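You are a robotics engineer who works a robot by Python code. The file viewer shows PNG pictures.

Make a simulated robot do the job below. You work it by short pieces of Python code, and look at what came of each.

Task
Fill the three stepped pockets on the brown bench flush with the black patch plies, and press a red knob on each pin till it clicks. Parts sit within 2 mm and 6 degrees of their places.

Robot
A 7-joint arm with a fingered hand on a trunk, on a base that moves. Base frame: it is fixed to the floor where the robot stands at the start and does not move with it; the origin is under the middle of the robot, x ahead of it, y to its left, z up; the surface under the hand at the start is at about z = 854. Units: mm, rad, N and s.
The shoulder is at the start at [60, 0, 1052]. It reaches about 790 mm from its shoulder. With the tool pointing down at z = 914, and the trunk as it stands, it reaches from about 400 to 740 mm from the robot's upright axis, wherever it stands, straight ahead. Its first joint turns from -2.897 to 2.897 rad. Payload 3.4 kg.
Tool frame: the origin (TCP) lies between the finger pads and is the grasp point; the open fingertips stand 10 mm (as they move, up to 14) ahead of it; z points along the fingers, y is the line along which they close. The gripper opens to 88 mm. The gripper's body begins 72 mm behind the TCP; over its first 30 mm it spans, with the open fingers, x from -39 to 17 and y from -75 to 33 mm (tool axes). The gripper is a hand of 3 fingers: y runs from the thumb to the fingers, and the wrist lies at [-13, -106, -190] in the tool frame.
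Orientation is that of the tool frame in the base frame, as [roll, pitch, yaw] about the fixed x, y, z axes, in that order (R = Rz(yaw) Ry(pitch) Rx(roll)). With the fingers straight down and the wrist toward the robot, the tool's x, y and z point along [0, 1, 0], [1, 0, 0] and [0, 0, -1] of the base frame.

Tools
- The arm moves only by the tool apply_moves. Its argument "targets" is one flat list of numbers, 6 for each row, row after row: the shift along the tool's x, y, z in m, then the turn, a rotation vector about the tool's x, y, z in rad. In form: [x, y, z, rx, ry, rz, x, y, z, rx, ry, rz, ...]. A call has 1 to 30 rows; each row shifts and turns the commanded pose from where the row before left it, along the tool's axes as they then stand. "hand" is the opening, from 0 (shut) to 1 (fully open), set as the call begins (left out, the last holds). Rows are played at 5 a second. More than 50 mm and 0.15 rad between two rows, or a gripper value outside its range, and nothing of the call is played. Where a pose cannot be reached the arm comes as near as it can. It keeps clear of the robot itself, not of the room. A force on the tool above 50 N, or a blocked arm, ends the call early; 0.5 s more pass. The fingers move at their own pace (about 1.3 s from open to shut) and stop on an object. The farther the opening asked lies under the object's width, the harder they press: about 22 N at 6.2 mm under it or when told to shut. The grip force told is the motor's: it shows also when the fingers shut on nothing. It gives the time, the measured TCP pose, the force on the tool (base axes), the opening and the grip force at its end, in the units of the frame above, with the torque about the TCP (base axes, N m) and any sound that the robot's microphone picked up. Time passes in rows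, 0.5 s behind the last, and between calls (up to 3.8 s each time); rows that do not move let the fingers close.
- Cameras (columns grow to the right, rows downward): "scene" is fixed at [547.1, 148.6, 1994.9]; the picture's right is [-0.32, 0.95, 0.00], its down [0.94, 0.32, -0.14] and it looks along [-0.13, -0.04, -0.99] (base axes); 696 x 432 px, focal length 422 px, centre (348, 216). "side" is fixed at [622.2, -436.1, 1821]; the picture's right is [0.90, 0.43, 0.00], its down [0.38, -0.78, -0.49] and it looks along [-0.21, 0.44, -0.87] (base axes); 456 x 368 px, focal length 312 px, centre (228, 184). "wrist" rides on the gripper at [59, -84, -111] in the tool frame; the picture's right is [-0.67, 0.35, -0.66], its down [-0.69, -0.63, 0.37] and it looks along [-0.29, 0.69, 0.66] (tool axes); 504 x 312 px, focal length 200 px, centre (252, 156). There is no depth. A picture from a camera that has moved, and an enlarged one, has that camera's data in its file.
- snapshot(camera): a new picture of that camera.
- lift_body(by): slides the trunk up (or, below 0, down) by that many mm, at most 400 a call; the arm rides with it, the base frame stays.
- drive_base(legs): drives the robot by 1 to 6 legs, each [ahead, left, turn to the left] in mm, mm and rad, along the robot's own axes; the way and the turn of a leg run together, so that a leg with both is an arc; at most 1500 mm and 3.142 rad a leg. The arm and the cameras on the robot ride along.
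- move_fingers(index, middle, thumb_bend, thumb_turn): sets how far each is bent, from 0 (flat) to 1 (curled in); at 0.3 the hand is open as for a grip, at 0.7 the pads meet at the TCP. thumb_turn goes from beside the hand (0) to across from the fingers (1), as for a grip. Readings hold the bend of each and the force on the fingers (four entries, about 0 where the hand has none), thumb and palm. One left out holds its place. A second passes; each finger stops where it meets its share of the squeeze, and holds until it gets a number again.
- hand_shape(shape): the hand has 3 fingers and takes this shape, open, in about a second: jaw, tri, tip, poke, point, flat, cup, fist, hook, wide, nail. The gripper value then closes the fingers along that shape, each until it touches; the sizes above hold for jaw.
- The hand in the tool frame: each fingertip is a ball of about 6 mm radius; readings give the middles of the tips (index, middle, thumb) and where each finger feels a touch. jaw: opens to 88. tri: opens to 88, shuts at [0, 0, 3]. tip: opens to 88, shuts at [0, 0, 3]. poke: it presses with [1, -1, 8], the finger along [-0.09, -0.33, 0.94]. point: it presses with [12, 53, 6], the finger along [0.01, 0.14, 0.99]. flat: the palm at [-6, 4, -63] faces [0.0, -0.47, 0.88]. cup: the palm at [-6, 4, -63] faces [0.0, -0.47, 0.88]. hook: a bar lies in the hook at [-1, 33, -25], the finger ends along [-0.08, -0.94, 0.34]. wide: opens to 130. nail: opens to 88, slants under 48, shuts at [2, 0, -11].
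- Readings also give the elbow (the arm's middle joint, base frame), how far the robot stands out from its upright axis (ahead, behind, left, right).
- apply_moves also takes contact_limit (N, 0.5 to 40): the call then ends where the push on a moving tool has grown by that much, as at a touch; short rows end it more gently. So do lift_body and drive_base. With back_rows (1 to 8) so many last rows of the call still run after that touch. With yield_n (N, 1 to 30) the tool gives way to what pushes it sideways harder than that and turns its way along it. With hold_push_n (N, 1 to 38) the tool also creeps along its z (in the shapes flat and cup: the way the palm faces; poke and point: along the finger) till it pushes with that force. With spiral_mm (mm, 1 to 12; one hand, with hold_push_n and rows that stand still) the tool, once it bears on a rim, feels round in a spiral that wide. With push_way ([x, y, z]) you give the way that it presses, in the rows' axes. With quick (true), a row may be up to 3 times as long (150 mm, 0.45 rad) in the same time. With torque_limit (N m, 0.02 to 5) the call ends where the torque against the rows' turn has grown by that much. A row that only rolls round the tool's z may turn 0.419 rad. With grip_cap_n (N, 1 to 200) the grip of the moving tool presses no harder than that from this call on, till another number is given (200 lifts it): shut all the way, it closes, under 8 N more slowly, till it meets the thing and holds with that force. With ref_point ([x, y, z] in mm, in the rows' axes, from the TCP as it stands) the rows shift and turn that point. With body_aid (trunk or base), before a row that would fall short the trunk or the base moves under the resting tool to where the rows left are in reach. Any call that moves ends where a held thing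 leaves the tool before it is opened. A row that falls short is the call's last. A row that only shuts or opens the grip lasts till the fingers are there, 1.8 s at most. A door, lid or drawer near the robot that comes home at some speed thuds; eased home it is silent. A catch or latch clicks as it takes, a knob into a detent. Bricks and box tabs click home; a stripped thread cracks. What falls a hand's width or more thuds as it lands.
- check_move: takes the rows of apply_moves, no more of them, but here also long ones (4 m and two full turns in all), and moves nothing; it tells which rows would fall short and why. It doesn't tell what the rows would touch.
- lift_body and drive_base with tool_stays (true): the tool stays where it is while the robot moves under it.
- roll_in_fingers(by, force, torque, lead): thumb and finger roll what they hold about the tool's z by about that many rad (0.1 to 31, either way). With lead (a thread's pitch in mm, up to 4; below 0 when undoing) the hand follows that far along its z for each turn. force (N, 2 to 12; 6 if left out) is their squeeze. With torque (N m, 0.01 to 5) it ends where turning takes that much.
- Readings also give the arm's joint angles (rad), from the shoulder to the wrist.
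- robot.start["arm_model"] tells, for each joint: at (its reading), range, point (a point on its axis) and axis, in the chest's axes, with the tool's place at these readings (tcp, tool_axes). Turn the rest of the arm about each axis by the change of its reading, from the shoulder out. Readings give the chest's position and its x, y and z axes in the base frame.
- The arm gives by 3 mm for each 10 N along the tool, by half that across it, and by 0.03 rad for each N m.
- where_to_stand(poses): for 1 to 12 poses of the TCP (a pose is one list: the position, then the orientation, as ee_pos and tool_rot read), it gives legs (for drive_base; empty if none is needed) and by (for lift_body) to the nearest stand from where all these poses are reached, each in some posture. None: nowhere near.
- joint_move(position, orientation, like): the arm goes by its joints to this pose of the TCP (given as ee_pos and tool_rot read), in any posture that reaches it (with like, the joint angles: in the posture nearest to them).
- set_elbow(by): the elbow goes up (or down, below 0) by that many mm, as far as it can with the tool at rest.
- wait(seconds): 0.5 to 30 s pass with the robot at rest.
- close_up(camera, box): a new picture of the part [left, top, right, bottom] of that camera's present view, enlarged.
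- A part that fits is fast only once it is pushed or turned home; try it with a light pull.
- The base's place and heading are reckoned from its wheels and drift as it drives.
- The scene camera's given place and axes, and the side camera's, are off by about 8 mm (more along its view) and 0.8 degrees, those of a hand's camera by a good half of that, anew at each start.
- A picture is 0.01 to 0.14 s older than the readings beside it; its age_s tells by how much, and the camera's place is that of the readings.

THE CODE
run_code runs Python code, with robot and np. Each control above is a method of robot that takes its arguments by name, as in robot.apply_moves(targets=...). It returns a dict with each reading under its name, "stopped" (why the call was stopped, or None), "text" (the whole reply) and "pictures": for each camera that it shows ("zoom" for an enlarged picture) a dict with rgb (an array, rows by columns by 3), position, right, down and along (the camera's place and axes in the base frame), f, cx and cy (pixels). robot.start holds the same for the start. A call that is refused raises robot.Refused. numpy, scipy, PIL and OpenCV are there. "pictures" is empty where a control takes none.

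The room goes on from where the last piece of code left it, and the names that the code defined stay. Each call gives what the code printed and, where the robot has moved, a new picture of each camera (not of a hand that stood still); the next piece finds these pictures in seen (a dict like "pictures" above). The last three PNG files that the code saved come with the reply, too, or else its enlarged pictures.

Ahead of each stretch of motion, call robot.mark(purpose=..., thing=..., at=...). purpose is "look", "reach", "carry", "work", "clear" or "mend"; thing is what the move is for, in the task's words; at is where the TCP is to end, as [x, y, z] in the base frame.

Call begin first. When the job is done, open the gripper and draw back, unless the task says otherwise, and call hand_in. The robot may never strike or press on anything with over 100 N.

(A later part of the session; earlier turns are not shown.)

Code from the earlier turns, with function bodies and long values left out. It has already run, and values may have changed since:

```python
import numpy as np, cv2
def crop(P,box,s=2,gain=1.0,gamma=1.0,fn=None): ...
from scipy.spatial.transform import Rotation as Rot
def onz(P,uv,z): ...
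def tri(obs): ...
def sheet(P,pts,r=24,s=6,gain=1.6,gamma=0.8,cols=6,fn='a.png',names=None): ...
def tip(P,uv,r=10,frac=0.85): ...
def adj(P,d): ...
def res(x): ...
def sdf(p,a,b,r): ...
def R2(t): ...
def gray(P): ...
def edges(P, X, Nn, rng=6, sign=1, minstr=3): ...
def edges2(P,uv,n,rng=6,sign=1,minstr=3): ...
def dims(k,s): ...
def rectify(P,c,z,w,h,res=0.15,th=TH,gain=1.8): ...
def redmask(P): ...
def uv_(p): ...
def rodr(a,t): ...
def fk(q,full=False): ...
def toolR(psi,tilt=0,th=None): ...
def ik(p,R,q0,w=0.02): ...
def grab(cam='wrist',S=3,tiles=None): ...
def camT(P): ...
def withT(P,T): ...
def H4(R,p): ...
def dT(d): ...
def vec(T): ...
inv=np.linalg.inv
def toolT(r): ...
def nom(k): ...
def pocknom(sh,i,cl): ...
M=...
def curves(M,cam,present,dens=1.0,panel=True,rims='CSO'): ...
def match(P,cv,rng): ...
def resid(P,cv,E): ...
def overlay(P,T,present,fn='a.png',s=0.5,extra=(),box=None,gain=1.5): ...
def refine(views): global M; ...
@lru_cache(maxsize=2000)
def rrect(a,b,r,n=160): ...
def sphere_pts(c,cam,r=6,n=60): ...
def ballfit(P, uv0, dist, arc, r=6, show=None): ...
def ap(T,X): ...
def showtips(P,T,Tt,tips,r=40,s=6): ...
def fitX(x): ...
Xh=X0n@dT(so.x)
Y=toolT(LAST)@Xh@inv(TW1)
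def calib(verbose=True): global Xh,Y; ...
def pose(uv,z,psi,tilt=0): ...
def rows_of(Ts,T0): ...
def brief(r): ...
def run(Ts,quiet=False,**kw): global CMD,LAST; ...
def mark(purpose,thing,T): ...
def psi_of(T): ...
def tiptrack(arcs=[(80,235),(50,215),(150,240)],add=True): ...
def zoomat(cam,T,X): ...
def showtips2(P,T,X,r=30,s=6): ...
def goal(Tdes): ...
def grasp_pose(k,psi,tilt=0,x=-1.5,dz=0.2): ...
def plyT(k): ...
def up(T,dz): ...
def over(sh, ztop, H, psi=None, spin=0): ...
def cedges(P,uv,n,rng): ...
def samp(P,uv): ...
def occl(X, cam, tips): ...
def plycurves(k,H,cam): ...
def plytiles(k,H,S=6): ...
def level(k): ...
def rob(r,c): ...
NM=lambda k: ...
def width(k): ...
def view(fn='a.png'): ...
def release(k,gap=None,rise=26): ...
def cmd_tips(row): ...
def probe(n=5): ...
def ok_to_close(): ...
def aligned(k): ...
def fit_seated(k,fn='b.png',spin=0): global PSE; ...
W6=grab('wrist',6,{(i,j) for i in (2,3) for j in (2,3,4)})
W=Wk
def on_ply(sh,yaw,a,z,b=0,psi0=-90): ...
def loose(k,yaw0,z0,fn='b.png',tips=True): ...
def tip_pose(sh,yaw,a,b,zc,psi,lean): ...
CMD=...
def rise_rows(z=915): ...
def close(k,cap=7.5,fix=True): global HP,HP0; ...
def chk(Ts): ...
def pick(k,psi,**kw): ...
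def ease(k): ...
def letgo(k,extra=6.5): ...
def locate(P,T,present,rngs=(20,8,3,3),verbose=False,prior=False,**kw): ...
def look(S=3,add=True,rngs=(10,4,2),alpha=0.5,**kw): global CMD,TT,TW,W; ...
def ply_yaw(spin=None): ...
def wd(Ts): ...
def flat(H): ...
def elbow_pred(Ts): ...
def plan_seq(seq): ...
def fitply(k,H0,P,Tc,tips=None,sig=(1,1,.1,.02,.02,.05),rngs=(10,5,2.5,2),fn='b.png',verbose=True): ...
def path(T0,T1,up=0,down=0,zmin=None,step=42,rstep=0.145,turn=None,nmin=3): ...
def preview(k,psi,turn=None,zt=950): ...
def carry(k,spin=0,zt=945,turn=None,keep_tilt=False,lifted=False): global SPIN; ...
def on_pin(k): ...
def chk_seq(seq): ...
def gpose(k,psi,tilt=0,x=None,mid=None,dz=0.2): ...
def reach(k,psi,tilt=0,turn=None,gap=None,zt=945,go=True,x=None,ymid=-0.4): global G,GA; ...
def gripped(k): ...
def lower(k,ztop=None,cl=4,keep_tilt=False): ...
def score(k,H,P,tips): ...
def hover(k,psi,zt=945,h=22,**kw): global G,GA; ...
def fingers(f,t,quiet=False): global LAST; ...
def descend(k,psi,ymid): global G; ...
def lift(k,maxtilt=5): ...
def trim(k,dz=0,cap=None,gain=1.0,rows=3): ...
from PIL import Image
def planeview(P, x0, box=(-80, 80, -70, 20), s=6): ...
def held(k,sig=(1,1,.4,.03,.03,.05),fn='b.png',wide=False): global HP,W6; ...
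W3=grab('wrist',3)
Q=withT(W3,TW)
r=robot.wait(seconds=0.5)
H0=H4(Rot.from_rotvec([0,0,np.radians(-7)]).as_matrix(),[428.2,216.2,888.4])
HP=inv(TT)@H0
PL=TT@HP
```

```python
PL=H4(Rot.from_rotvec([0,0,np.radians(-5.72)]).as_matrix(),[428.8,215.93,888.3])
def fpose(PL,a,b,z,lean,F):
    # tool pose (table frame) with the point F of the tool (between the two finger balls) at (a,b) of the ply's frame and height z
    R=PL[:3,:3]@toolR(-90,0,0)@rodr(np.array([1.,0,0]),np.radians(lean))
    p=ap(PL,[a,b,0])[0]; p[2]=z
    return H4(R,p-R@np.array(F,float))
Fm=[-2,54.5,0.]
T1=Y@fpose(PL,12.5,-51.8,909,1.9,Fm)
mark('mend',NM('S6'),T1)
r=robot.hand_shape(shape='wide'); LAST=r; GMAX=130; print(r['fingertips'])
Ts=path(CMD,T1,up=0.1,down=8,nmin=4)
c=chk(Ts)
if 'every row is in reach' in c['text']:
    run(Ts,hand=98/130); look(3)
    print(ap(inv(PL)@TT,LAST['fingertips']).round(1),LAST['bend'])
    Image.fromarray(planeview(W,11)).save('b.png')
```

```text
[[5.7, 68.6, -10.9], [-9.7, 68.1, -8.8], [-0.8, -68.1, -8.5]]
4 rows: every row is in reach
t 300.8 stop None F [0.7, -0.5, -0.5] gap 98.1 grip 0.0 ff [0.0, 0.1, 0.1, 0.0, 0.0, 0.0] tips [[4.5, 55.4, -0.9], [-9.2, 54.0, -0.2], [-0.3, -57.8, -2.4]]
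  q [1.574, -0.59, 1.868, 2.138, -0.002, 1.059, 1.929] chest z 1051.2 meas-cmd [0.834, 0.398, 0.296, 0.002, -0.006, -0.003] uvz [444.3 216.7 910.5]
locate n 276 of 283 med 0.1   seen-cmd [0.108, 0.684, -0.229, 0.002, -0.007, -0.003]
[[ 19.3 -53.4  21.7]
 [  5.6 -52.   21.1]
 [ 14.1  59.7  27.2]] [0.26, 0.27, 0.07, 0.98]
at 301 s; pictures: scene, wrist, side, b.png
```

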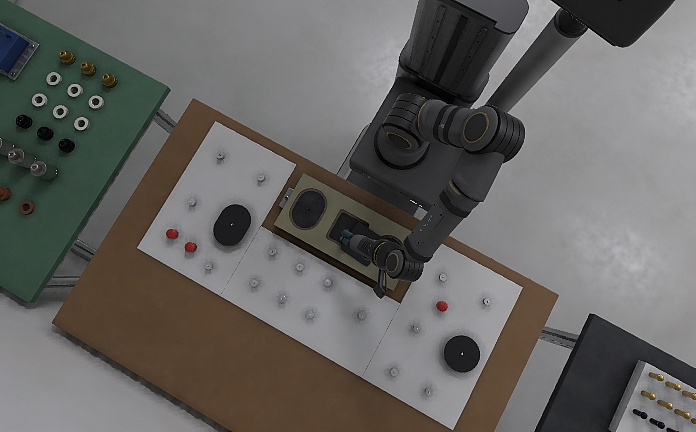

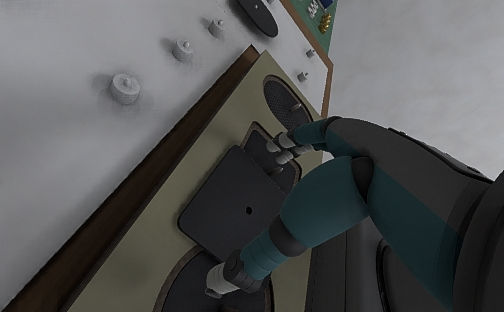

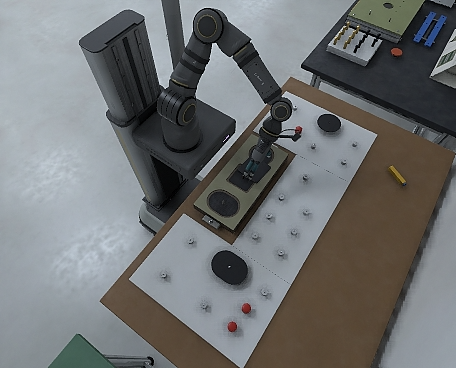

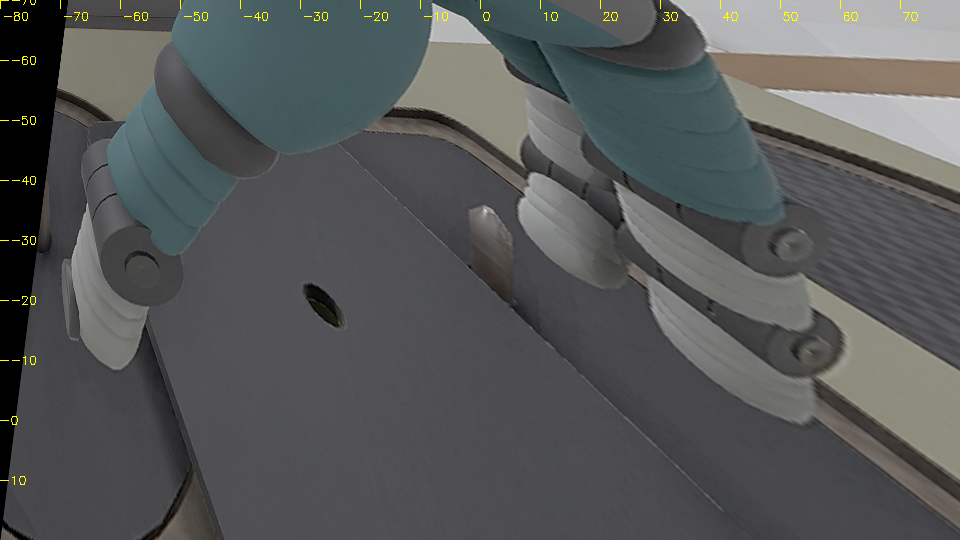

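```python
Fm=[-2.3,54.7,-0.5]; LN=2.3
T1=Y@fpose(PL,12.8,-52.0,887.3,LN,Fm)
mark('mend',NM('S6'),T1)
run([up(T1,15),up(T1,9),up(T1,4),up(T1,1.5),T1],contact_limit=2.5); look(3)
print(ap(inv(PL)@TT,LAST['fingertips']).round(1),LAST['bend'],LAST.get('touch'))
HP=inv(TT)@PL; held('S6',sig=(1.5,1.5,.3,.01,.01,.05),fn='a.png')
```

```text
t 302.4 stop None F [0.4, -1.1, 0.1] gap 99.2 grip 0.1 ff [0.0, 0.0, 0.0, 0.1, 0.0, 0.1] tips [[4.4, 53.2, -0.9], [-8.5, 55.2, -0.2], [0.2, -55.2, -1.9]]
  q [1.623, -0.641, 1.93, 2.152, 0.047, 0.995, 1.929] chest z 1051.2 meas-cmd [0.536, 0.298, -0.433, -0.001, 0.002, -0.004] uvz [444.6 216.7 889.4]
locate n 274 of 275 med 0.08   seen-cmd [0.196, 0.086, -0.372, -0.001, 0.0, -0.004]
[[ 19.9 -50.6  -0.1]
 [  7.  -52.6  -0.9]
 [ 15.3  57.7   5.1]] [0.28, 0.27, 0.12, 0.98] None
score 257 in hand [-15.32   2.7    1.16] moved [-0.024, -0.128, -0.204, -0.003, 0.001, -0.001]
ply in table: off pin [11.97 52.29] top z 888.1 yaw -5.8 tilt [0.08 0.14] touch None
at 302 s; pictures: scene, wrist, side, a.png
```

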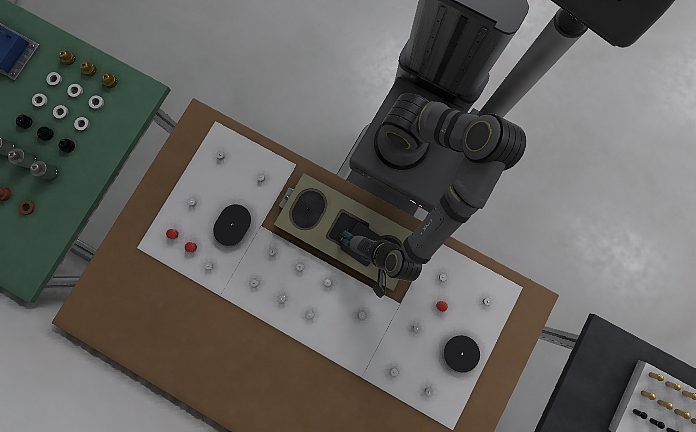

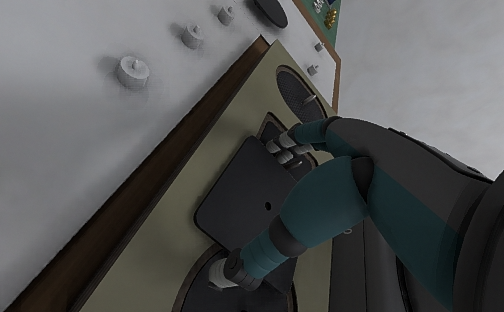

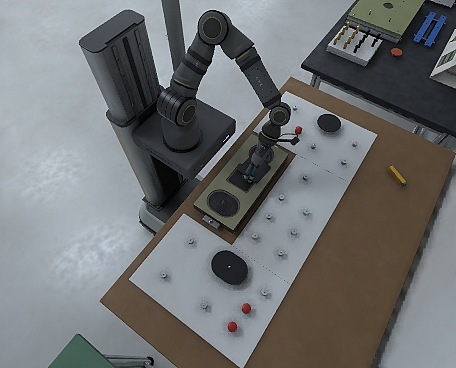

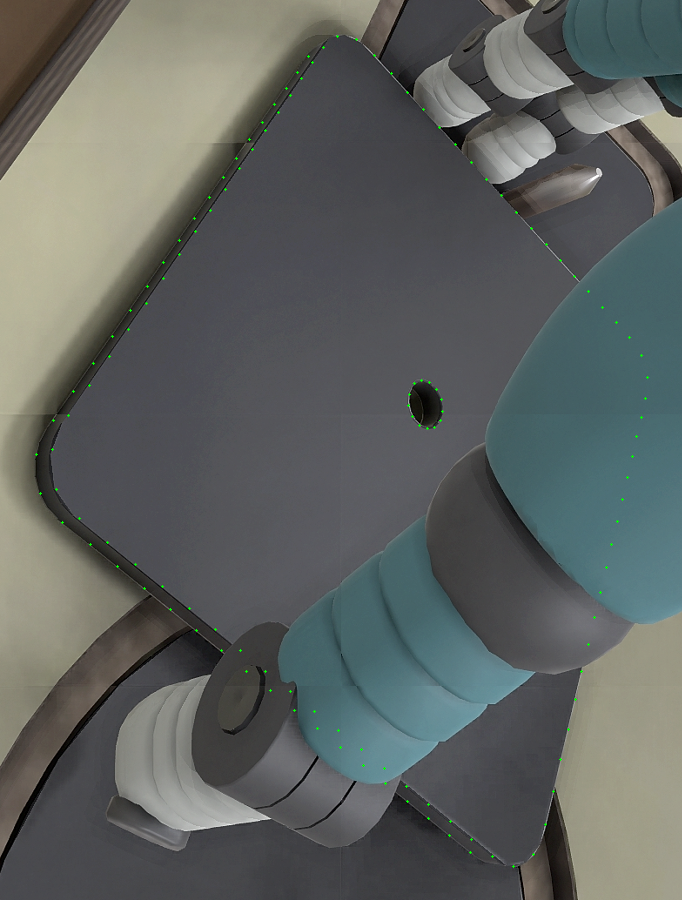

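```python
Fm=[-2.2,54.5,-0.5]
Ts=[Y@fpose(PL,12.3,b,887.0,LN,Fm) for b in (-50,-46.5,-43,-39.5,-37)]
mark('mend',NM('S6'),Ts[-1])
run(Ts,contact_limit=4); look(3)
PL1=PL@dT(np.r_[0,12.5,0,0,0,0.03]); HP=inv(TT)@PL1; held('S6',sig=(3,3,.3,.01,.01,.1),fn='a.png')
PL1=TT@HP; print(ap(inv(PL1)@TT,LAST['fingertips']).round(1),LAST['bend'],LAST.get('touch'),'pins',ap(inv(PL1),[[416.8,163.5,888],[416.8,283.5,888]]).round(1))
```

```text
t 303.8 stop None F [0.4, -0.8, 1.5] gap 99.7 grip 0.1 ff [0.2, 1.9, 0.0, 0.1, 0.0, 0.0] tips [[4.4, 53.2, -0.9], [-9.3, 55.1, 1.0], [0.2, -55.2, -1.9]]
  q [1.627, -0.637, 1.967, 2.119, 0.045, 1.031, 1.969] chest z 1050.7 meas-cmd [-1.752, 0.674, 0.143, -0.001, -0.001, 0.004] uvz [443.2 231.4 888.5]
locate n 293 of 294 med 0.1   seen-cmd [-0.74, 0.198, -0.433, 0.0, -0.003, 0.004]
score 107 in hand [-13.89   5.53   0.5 ] moved [-0.157, -0.682, 0.138, -0.01, 0.038, 0.013]
ply in table: off pin [13.05 64.18] top z 888.44 yaw -3.26 tilt [2.22 0.46] touch [None, [-7.2, 58.2, 5.7], None]
[[ 16.1 -48.5  -0.5]
 [  2.4 -49.6  -2.9]
 [ 16.7  59.8   6.1]] [0.28, 0.26, 0.12, 0.98] [None, [-7.2, 58.2, 5.7], None] pins [[ -9.3 -64.8  -1.5]
 [-16.2  55.   -0.5]]
at 304 s; pictures: scene, wrist, side, a.png
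```

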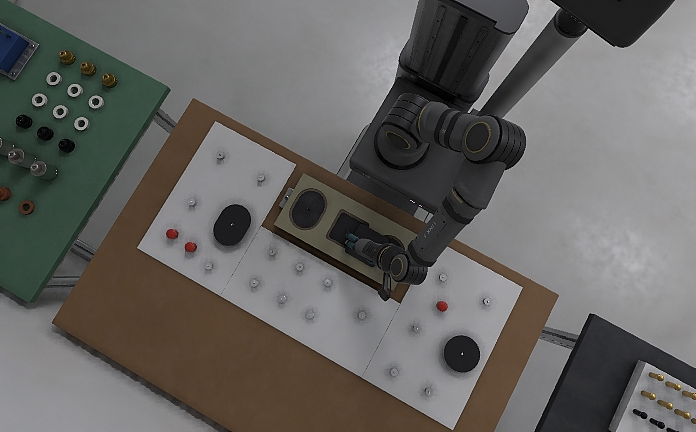

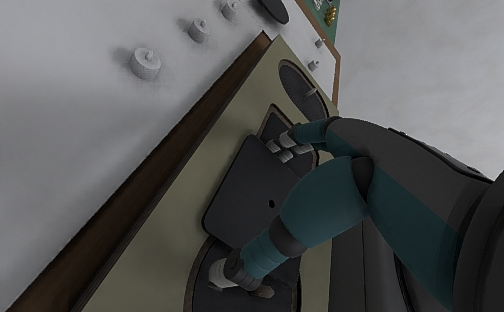

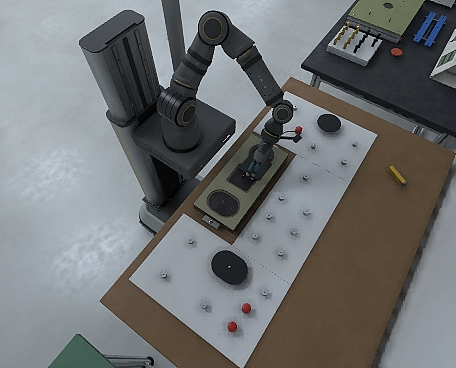

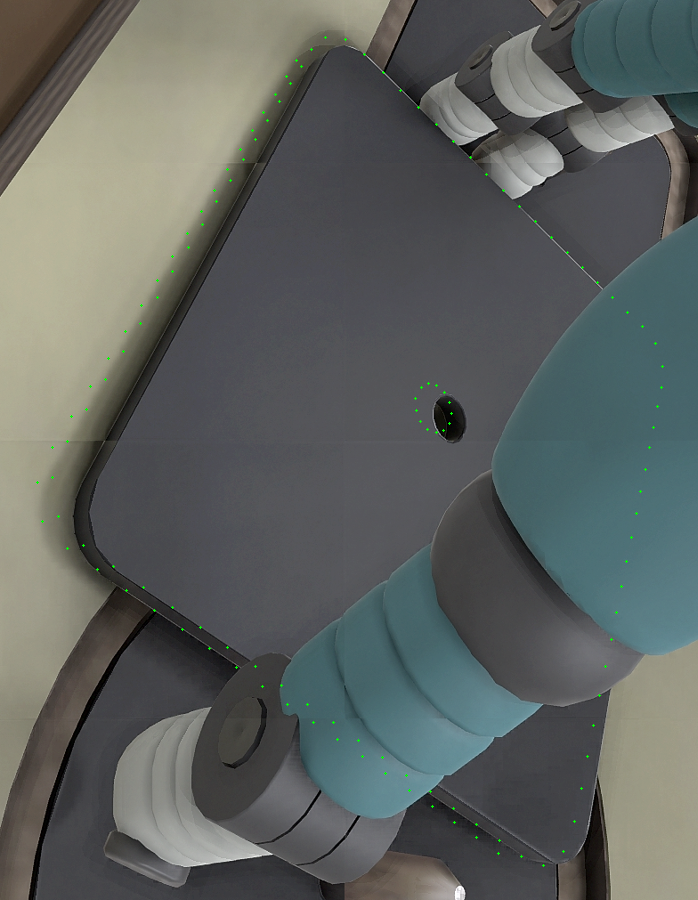

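```python
def flatfit(k,P0,fn='a.png',dxs=(-6,-3,0,3),yaws=(-3,0,3,6),dys=(0,)):
    global HP,W6
    H=inv(TT)@P0; W6=grab('wrist',6,plytiles(k,H)); tips=np.array(LAST['fingertips']); gray(W6); W6['cb']=cv2.GaussianBlur(W6['rgb'].astype(np.float32),(0,0),1.0)
    best=None
    for dx in dxs:
      for dy in dys:
        for yw in yaws:
            H=fitply(k,inv(TT)@P0@dT(np.r_[dx,dy,0,0,0,np.radians(yw)]),W6,Xh,tips,sig=(3,3,.2,.005,.005,.08),fn=None,verbose=False); s=score(k,H,W6,tips)
            if best is None or s>best[0]: best=(s,H)
    HP=fitply(k,best[1],W6,Xh,tips,sig=(.5,.5,.3,.01,.01,.02),rngs=(2.5,2),fn=fn,verbose=False)
    T=TT@HP; print('score',best[0],'centre',T[:3,3].round(2),'yaw',np.degrees(np.arctan2(T[1,0],T[0,0])).round(2),'tilt',np.degrees(T[:2,2]).round(2)); return T
PL1=flatfit('S6',PL@dT(np.r_[0,12.5,0,0,0,0.03]))
print(ap(inv(PL1)@TT,LAST['fingertips']).round(1),'pins',ap(inv(PL1),[[416.8,163.5,888],[416.8,283.5,888]]).round(1))
```

```text
score 276 centre [426.16 227.15 888.13] yaw -1.22 tilt [0.05 0.15]
[[ 18.  -48.4  -0.4]
 [  4.2 -49.1  -2.3]
 [ 22.7  59.8   5.3]] pins [[ -8.  -63.8  -0.3]
 [-10.6  56.1   0. ]]
at 304 s; pictures: a.png
```

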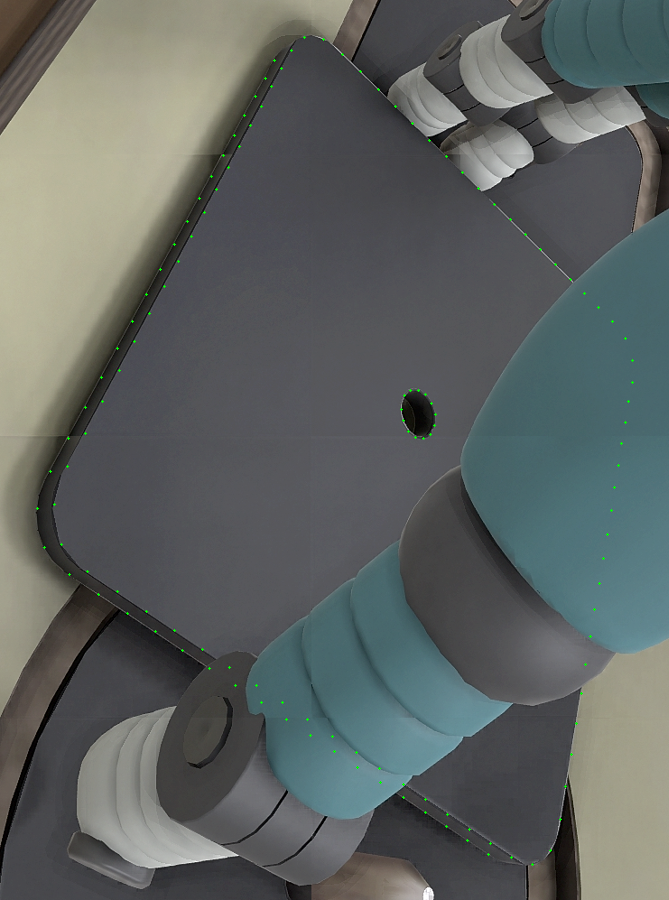

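```python
PL1=H4(Rot.from_rotvec([0,0,np.radians(-1.22)]).as_matrix(),[426.16,227.15,888.2])
T1=Y@fpose(PL1,0.8,-50.6,887.3,LN,Fm)
mark('mend',NM('S6'),T1)
Ta=Y@fpose(PL1,10.0,-50.8,887.9,LN,Fm); Ta=H4(CMD[:3,:3]@Rot.from_rotvec(0.35*Rot.from_matrix(CMD[:3,:3].T@T1[:3,:3]).as_rotvec()).as_matrix(),[0,0,0]); 
def blend(T0,T1,f,F):
    R=T0[:3,:3]@Rot.from_rotvec(f*Rot.from_matrix(T0[:3,:3].T@T1[:3,:3]).as_rotvec()).as_matrix()
    return H4(R,(1-f)*ap(T0,F)[0]+f*ap(T1,F)[0]-R@np.array(F,float))
Ts=[up(blend(CMD,T1,f,Fm),dz)@dT(np.r_[0,dy,0,0,0,0]) for f,dz,dy in ((0.08,0.8,1.2),(0.35,0.8,1.0),(0.7,0.6,0.4),(0.93,0.3,0),(1,0,0))]
run(Ts,contact_limit=3); look(3)
PL1=flatfit('S6',PL1,dxs=(0,-2),yaws=(0,))
print(ap(inv(PL1)@TT,LAST['fingertips']).round(1),LAST.get('touch'),'pins',ap(inv(PL1),[[416.8,163.5,888],[416.8,283.5,888]]).round(1))
```

```text
t 305.3 stop None F [0.9, 0.3, 2.0] gap 99.7 grip 0.0 ff [0.0, 2.2, 0.0, 0.1, 0.0, 0.1] tips [[4.4, 53.2, -0.9], [-9.1, 54.0, 0.9], [0.2, -55.2, -1.9]]
  q [1.518, -0.59, 1.911, 2.206, -0.003, 0.977, 1.965] chest z 1050.7 meas-cmd [0.733, 0.528, -0.638, -0.004, 0.0, 0.004] uvz [430.  230.4 889.6]
locate n 299 of 303 med 0.1   seen-cmd [0.679, -0.457, -0.289, -0.002, 0.0, 0.004]
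score 212 centre [425.86 227.84 888.06] yaw -1.87 tilt [0.15 0.16]
[[  8.7 -49.5   0. ]
 [ -4.8 -50.3  -1.9]
 [  3.8  58.8   5.4]] [None, [-8.7, 57.5, 7.5], None] pins [[ -7.  -64.6  -0.3]
 [-10.9  55.3   0.1]]
at 305 s; pictures: scene, wrist, side, a.png
```

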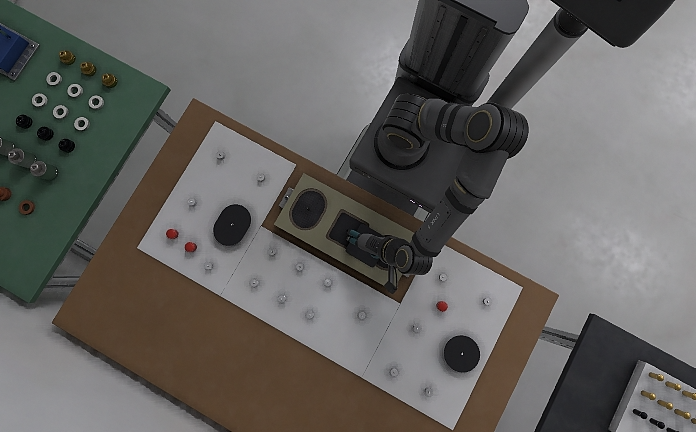

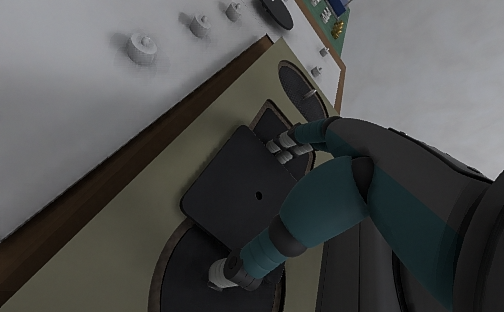

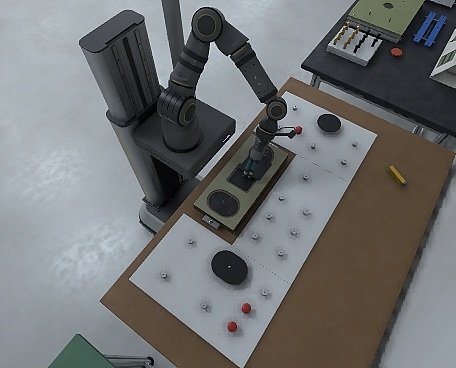

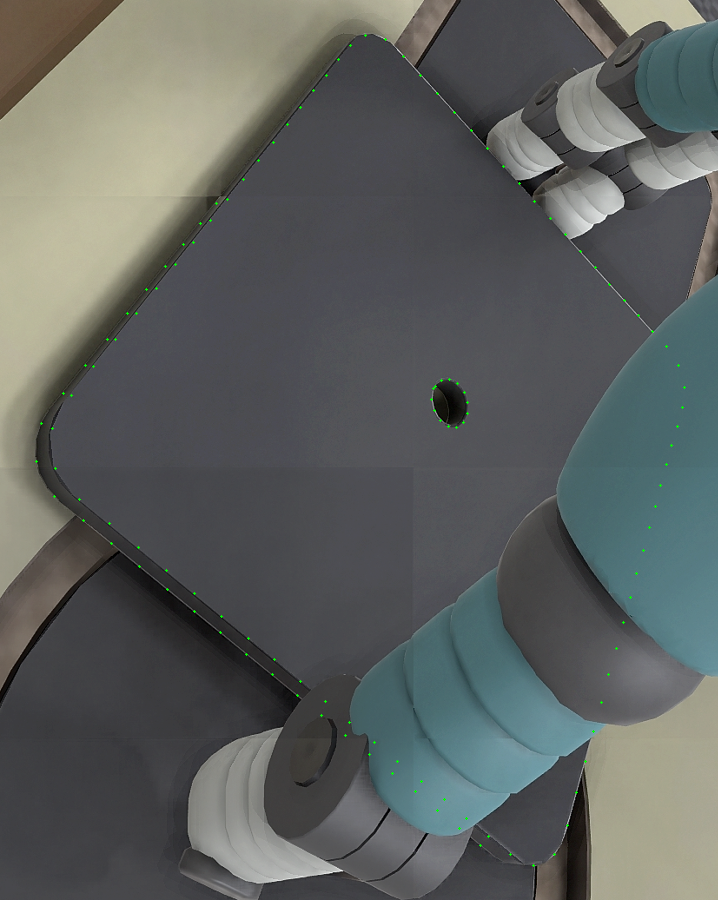

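```python
Pm=np.array([-9.1,54.3,0.5])
A=H4(rodr(np.array([1.,0,0]),np.radians(-0.8))@rodr(np.array([0,1.,0]),np.radians(-3.5)),[0,0,0]); A[:3,3]=Pm-A[:3,:3]@Pm
T1=up(CMD@A,0.2)@dT(np.r_[-1.0,0,0,0,0,0])
mark('reach',NM('S6'),T1)
run([blend(CMD,T1,0.5,Pm),T1],contact_limit=4)
r=robot.move_fingers(thumb_bend=0.40); LAST=r; print(r['stopped'],r['finger forces'],r['bend'],r['fingertips'],r['force'],r.get('touch'),r['gripper_force'])
look(3,add=False,alpha=0)
HP=inv(TT)@PL1; held('S6',sig=(1.5,1.5,.5,.02,.02,.05),fn='a.png')
print(ap(inv(TT@HP)@TT,LAST['fingertips']).round(1))
Image.fromarray(planeview(W,10)).save('b.png')
```

```text
t 306.2 stop None F [0.9, 0.5, 2.0] gap 99.7 grip 0.0 ff [0.0, 2.6, 0.0, 0.0, 0.0, 0.1] tips [[4.4, 53.2, -0.9], [-10.1, 55.3, 0.7], [0.2, -55.2, -1.9]]
  q [1.576, -0.607, 1.953, 2.166, 0.009, 1.025, 1.915] chest z 1050.7 meas-cmd [0.396, -0.45, -0.73, 0.003, 0.002, 0.002] uvz [429.1 231.7 888.8]
None [0.2, 2.3, 0.0, 0.0, 0.2, 0.0] [0.28, 0.27, 0.38, 0.97] [[4.4, 53.2, -0.9], [-10.1, 55.3, 0.7], [0.6, -46.8, 2.4]] [0.4, 0.8, 2.0] [None, [-5.7, 58.2, 7.6], None] 1.0
locate n 301 of 304 med 0.11   seen-cmd [0.259, -0.251, -0.051, 0.002, 0.002, -0.003]
score 229 in hand [-2.92  4.46  0.04] moved [0.027, -0.747, 0.072, 0.001, -0.001, -0.003]
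ply in table: off pin [ 9.07 63.58] top z 888.13 yaw -2.03 tilt [0.1  0.13] touch [None, [-5.7, 58.2, 7.6], None]
[[  8.1 -48.6  -0.9]
 [ -6.4 -50.9  -1.8]
 [  2.6  51.4  -1. ]]
at 308 s; pictures: scene, wrist, side, a.png, b.png
```

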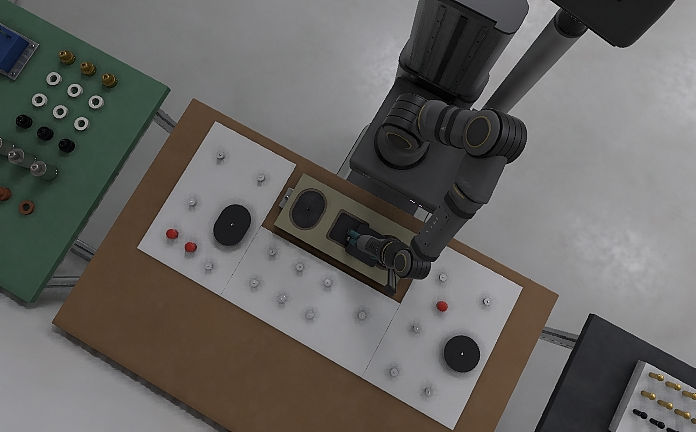

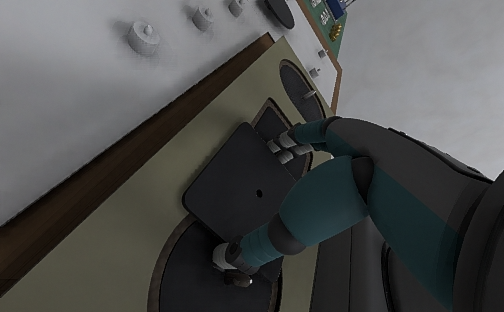

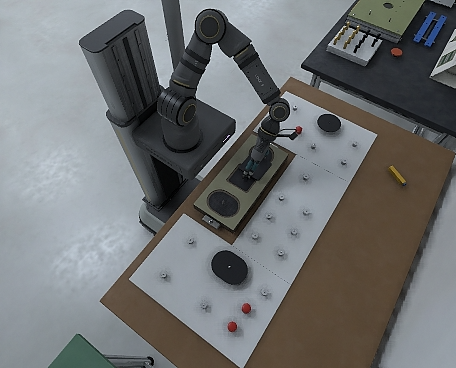

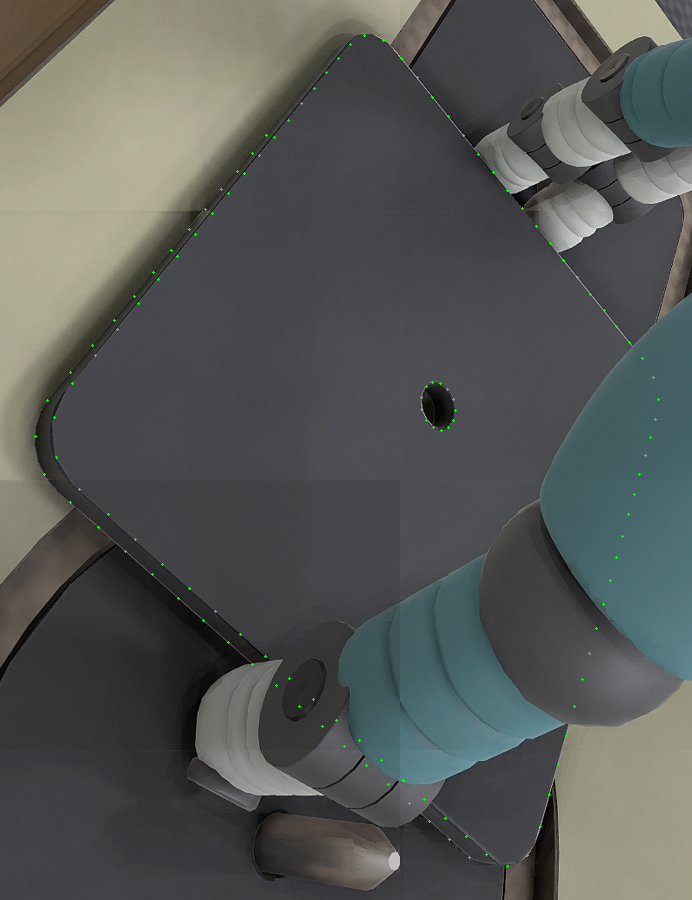

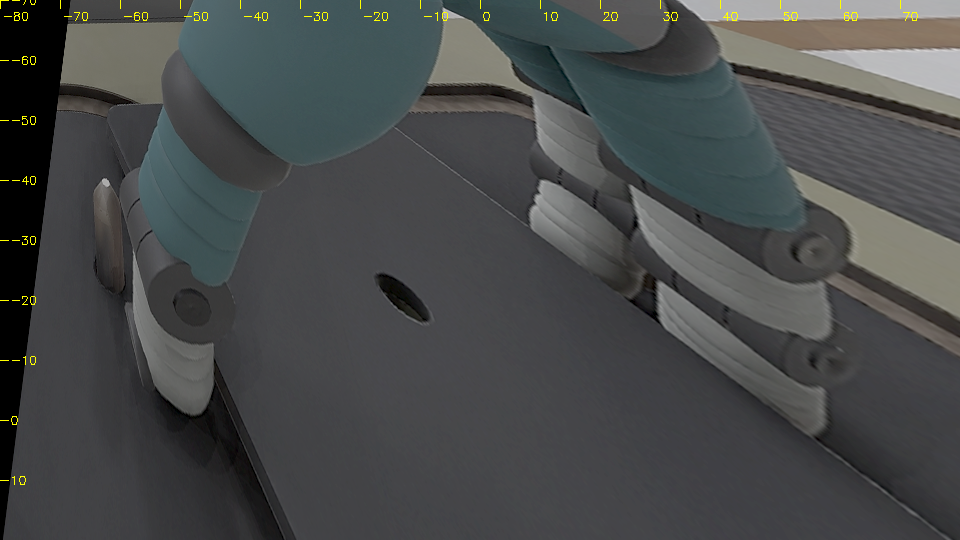

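```python
def fstate(r):
    global LAST
    LAST=r; print(r['time'],r['stopped'],'ff',r['finger forces'],'bend',r['bend'],'tips',r['fingertips'],'F',r['force'],'touch',r.get('touch'),'grip',r['gripper_force'])
fstate(robot.move_fingers(thumb_bend=0.48))
look(3,add=False,alpha=0)
held('S6',sig=(1.5,1.5,.5,.02,.02,.05),fn='a.png')
print(ap(inv(TT@HP)@TT,LAST['fingertips']).round(1))
Image.fromarray(planeview(W,10)).save('b.png')
```

```text
308.6 None ff [1.3, 2.6, 0.1, 0.1, 2.2, 0.0] bend [0.27, 0.26, 0.36, 0.97] tips [[4.5, 55.1, -1.2], [-10.9, 55.6, 0.9], [1.7, -43.4, 3.2]] F [0.8, 0.4, 3.0] touch [[4.8, 50.8, -2.0], [-8.8, 55.4, 4.0], [1.9, -37.4, 2.7]] grip 2.8
locate n 301 of 302 med 0.11   seen-cmd [0.233, -0.347, -0.097, 0.004, 0.002, -0.003]
score 148 in hand [-2.3   4.98 -0.52] moved [0.657, -0.529, 0.501, -0.02, -0.004, -0.0]
ply in table: off pin [ 9.69 63.12] top z 888.68 yaw -2.07 tilt [-0.09  1.19] touch [[4.8, 50.8, -2.0], [-8.8, 55.4, 4.0], [1.9, -37.4, 2.7]]
[[  7.6 -50.   -2.2]
 [ -7.9 -50.6  -3.4]
 [  3.   48.6  -1.6]]
at 309 s; pictures: scene, wrist, side, a.png, b.png
```

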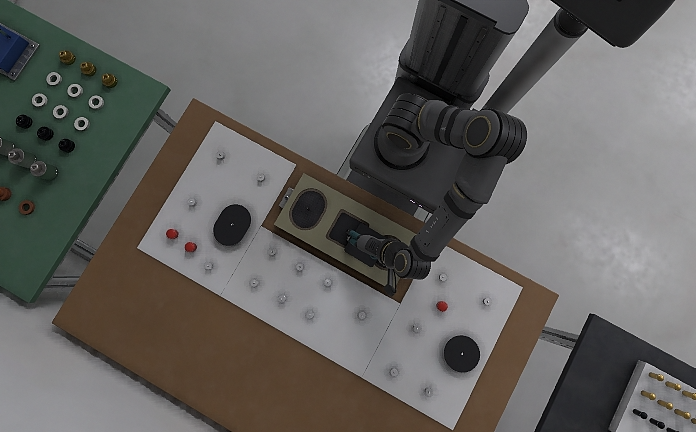

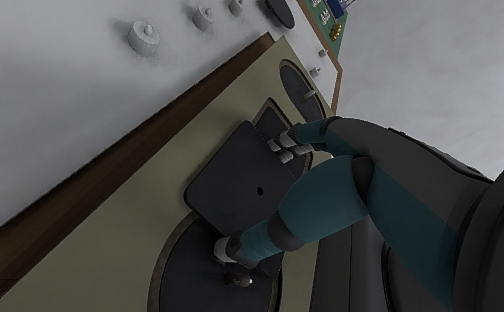

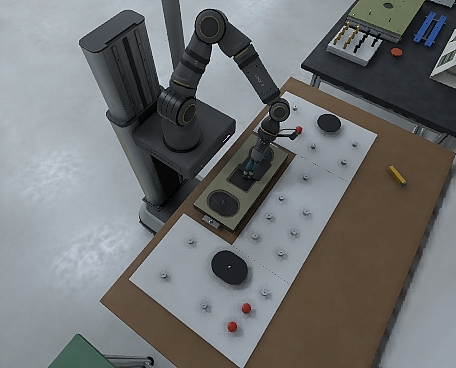

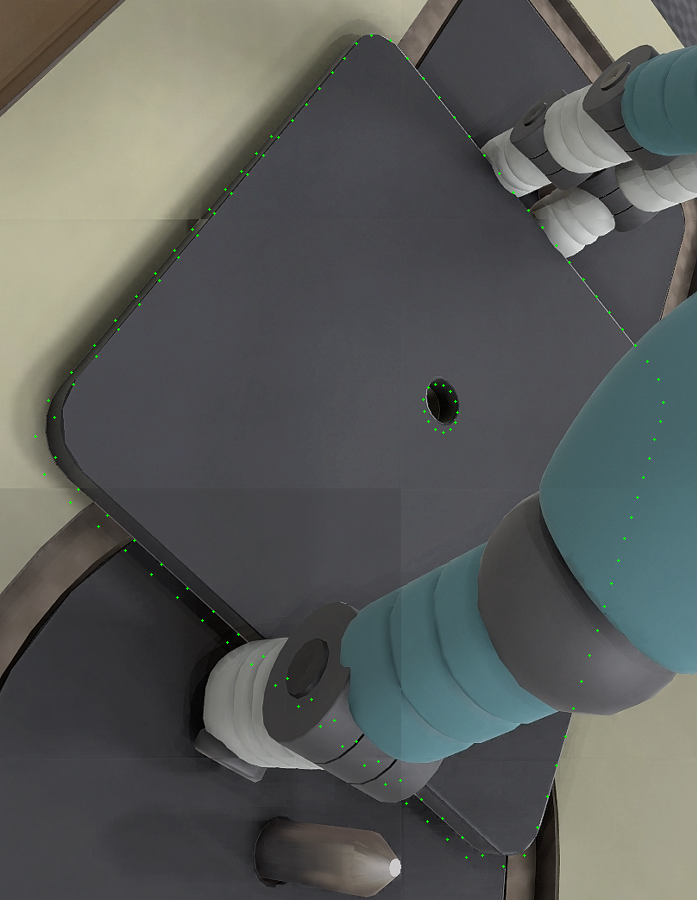

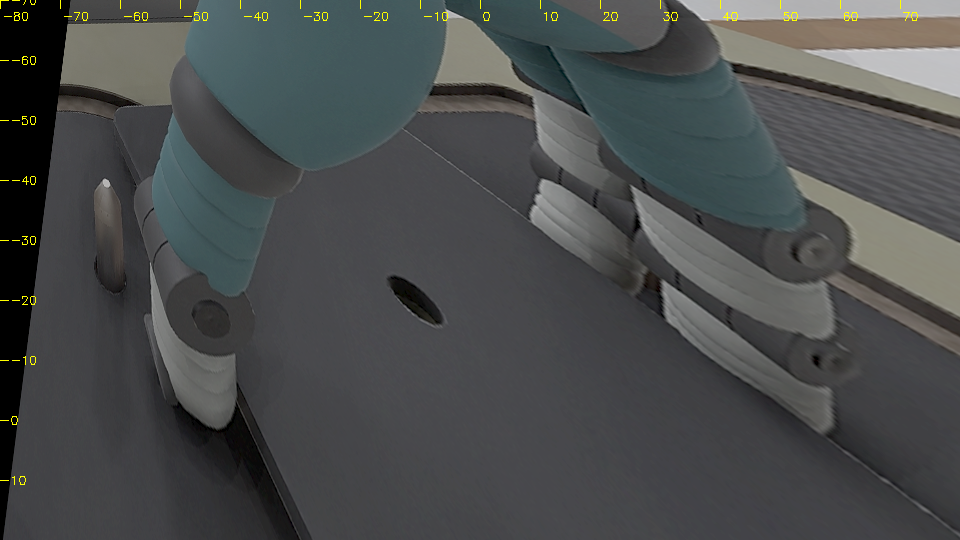

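```python
fstate(robot.move_fingers(thumb_bend=0.55))
look(3,add=False,alpha=0)
PL2=flatfit('S6',H4(Rot.from_rotvec([0,0,np.radians(-2)]).as_matrix(),[426,225.3,888.2]),dxs=(0,-1.5,1.5),yaws=(0,-2,2),dys=(0,-1.5))
print(ap(inv(PL2)@TT,LAST['fingertips']).round(1))
Image.fromarray(planeview(W,10)).save('b.png')
```

```text
309.4 None ff [1.7, 2.4, 0.0, 0.0, 3.1, 0.0] bend [0.26, 0.26, 0.36, 0.97] tips [[4.5, 55.1, -1.2], [-10.9, 55.6, 0.9], [1.6, -42.5, 2.6]] F [0.0, 1.7, 2.9] touch [[4.7, 50.4, -2.4], [-8.5, 55.5, 3.9], [1.5, -37.0, 1.8]] grip 3.7
locate n 302 of 304 med 0.1   seen-cmd [0.192, -0.47, -0.176, 0.005, 0.002, -0.003]
score 211 centre [426.23 224.87 888.13] yaw -2.57 tilt [0.04 0.18]
[[  8.2 -48.   -0.7]
 [ -7.3 -48.9  -1.9]
 [  2.7  49.5  -1.1]]
at 309 s; pictures: scene, wrist, side, a.png, b.png
```

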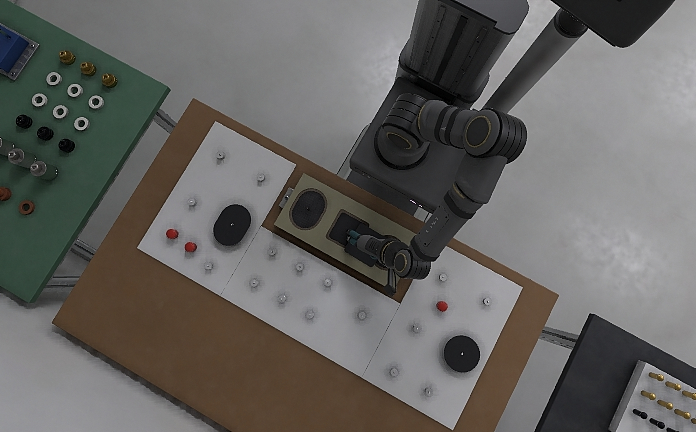

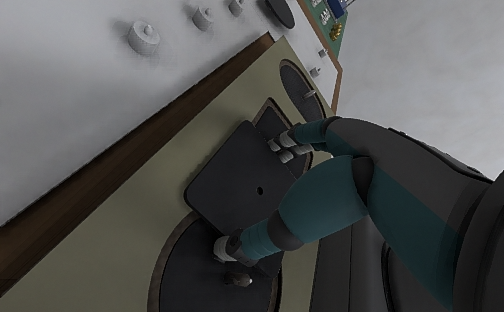

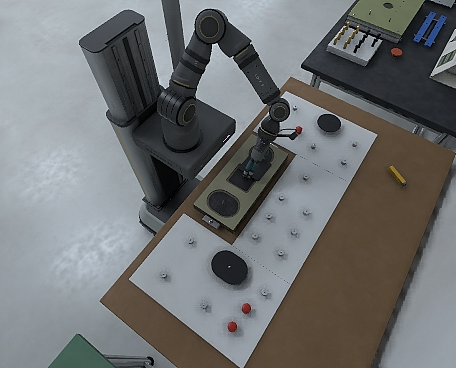

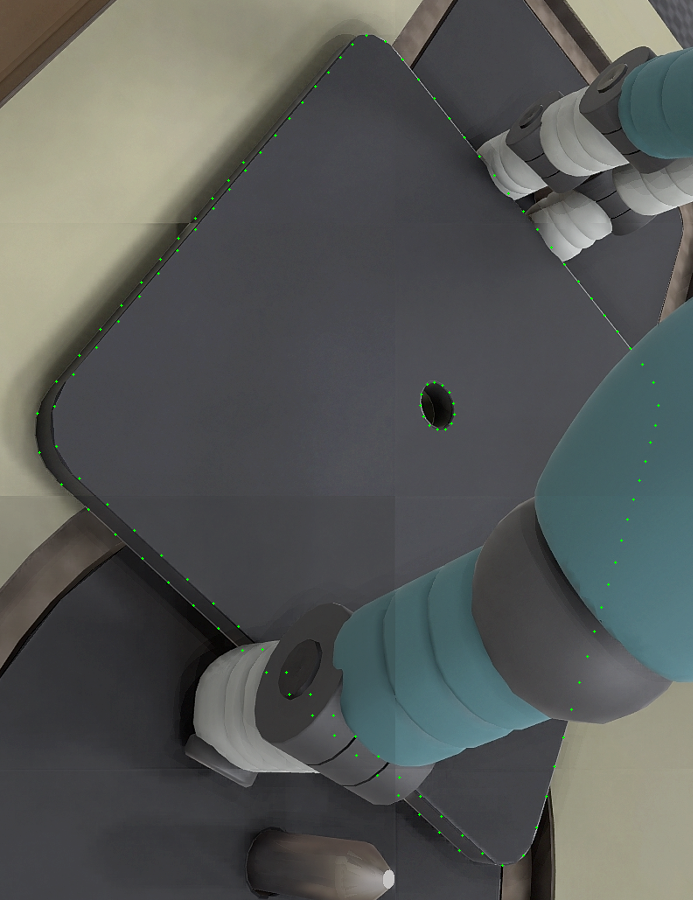

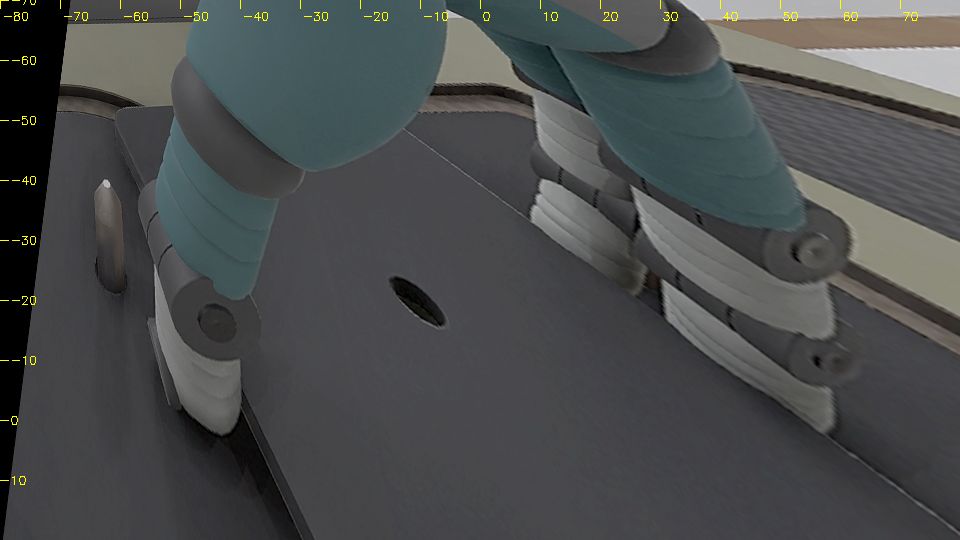

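```python
SPIN=0.0
mark('carry',NM('S6'),Y@over('S',907,HP))
H_=HP.copy()
run([up(CMD,1.5),up(CMD,4.5)]); look(3,add=False,alpha=0.0); held('S6',sig=(1.5,1.5,1,.04,.04,.05),fn='a.png',wide=True); print(LAST['finger forces'],LAST['bend'],LAST['fingertips'])
d=vec(inv(H_)@HP); print(d.round(3))
```

```text
t 310.3 stop None F [0.3, -0.5, -0.1] gap 82.6 grip 2.7 ff [2.1, 0.8, 0.1, 0.1, 3.0, 0.1] tips [[4.5, 55.1, -1.2], [-10.9, 55.6, 0.9], [2.3, -41.0, 2.2]]
  q [1.566, -0.597, 1.941, 2.166, 0.003, 1.033, 1.913] chest z 1050.7 meas-cmd [1.211, -0.012, 1.414, 0.007, 0.003, -0.003] uvz [429.7 231.3 891.1]
locate n 301 of 302 med 0.11   seen-cmd [0.174, -0.526, 0.977, 0.006, 0.002, -0.003]
score 219 in hand [-2.07  6.91  0.21] moved [0.362, 0.009, -0.168, 0.003, -0.001, 0.0]
ply in table: off pin [ 9.71 61.43] top z 891.3 yaw -2.57 tilt [-0.  -0.1] touch [[5.6, 51.9, -2.3], [-10.7, 51.0, 1.0], [1.7, -36.4, 2.6]]
[2.1, 0.8, 0.1, 0.1, 3.0, 0.1] [0.26, 0.26, 0.37, 0.97] [[4.5, 55.1, -1.2], [-10.9, 55.6, 0.9], [2.3, -41.0, 2.2]]
[ 0.362  0.009 -0.168  0.003 -0.001  0.   ]
at 310 s; pictures: scene, wrist, side, a.png
```

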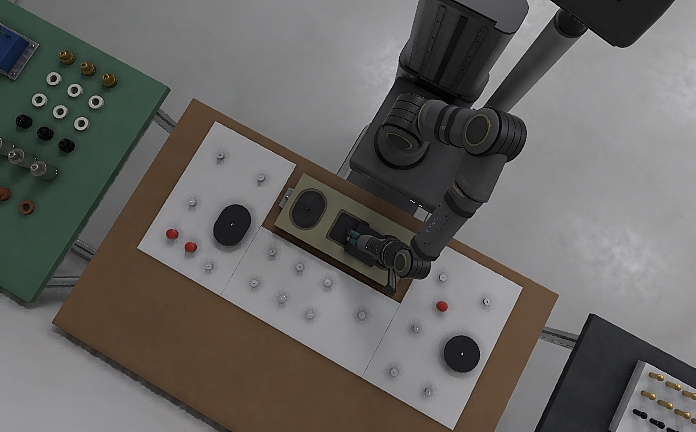

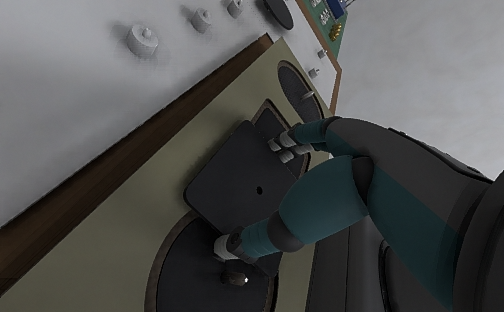

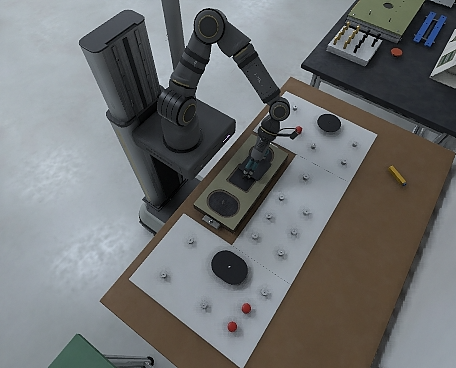

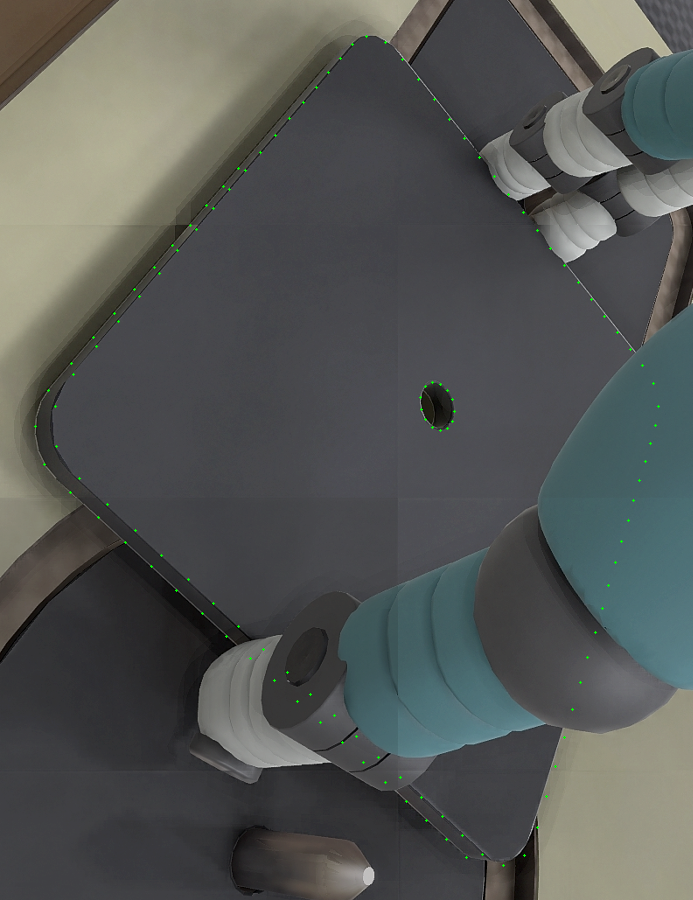

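```python
T1=Y@over('S',910.8,HP); z0=(TT@HP)[2,3]; dz=910.8-z0
Ta=up(CMD,dz)
Ts=[up(CMD,dz*f) for f in (0.2,0.5,0.8,0.97)]+[blend(Ta,T1,f,[0,0,0]) for f in (0.03,0.14,0.32,0.52,0.72,0.88,0.97,1)]
mark('carry',NM('S6'),T1)
run(Ts); look(3); held('S6',sig=(1.5,1.5,1,.04,.04,.05),fn='a.png',wide=True); print(LAST['finger forces'],LAST['bend'],LAST['fingertips'])
```

```text
t 312.9 stop None F [0.0, -0.2, -1.2] gap 82.6 grip 2.7 ff [2.1, 0.7, 0.0, 0.0, 2.9, 0.0] tips [[4.5, 55.1, -1.2], [-10.9, 55.6, 0.9], [2.3, -41.0, 2.2]]
  q [1.466, -0.464, 1.705, 2.314, -0.164, 0.937, 1.834] chest z 1051.8 meas-cmd [0.057, -0.996, 0.95, 0.004, 0.001, 0.0] uvz [418.7 171.5 910.2]
locate n 299 of 312 med 0.14   seen-cmd [-0.012, -0.349, 0.914, 0.004, 0.001, -0.0]
score 213 in hand [-2.05  7.    0.3 ] moved [0.024, -0.09, -0.09, -0.002, 0.005, -0.001]
ply in table: off pin [-0.05  0.28] top z 909.79 yaw -0.07 tilt [ 0.22 -0.13] touch [[5.6, 52.2, -0.7], [-10.2, 50.8, 0.7], [1.8, -35.9, 3.9]]
[2.1, 0.7, 0.0, 0.0, 2.9, 0.0] [0.26, 0.26, 0.37, 0.97] [[4.5, 55.1, -1.2], [-10.9, 55.6, 0.9], [2.3, -41.0, 2.2]]
at 313 s; pictures: scene, wrist, side, a.png
```

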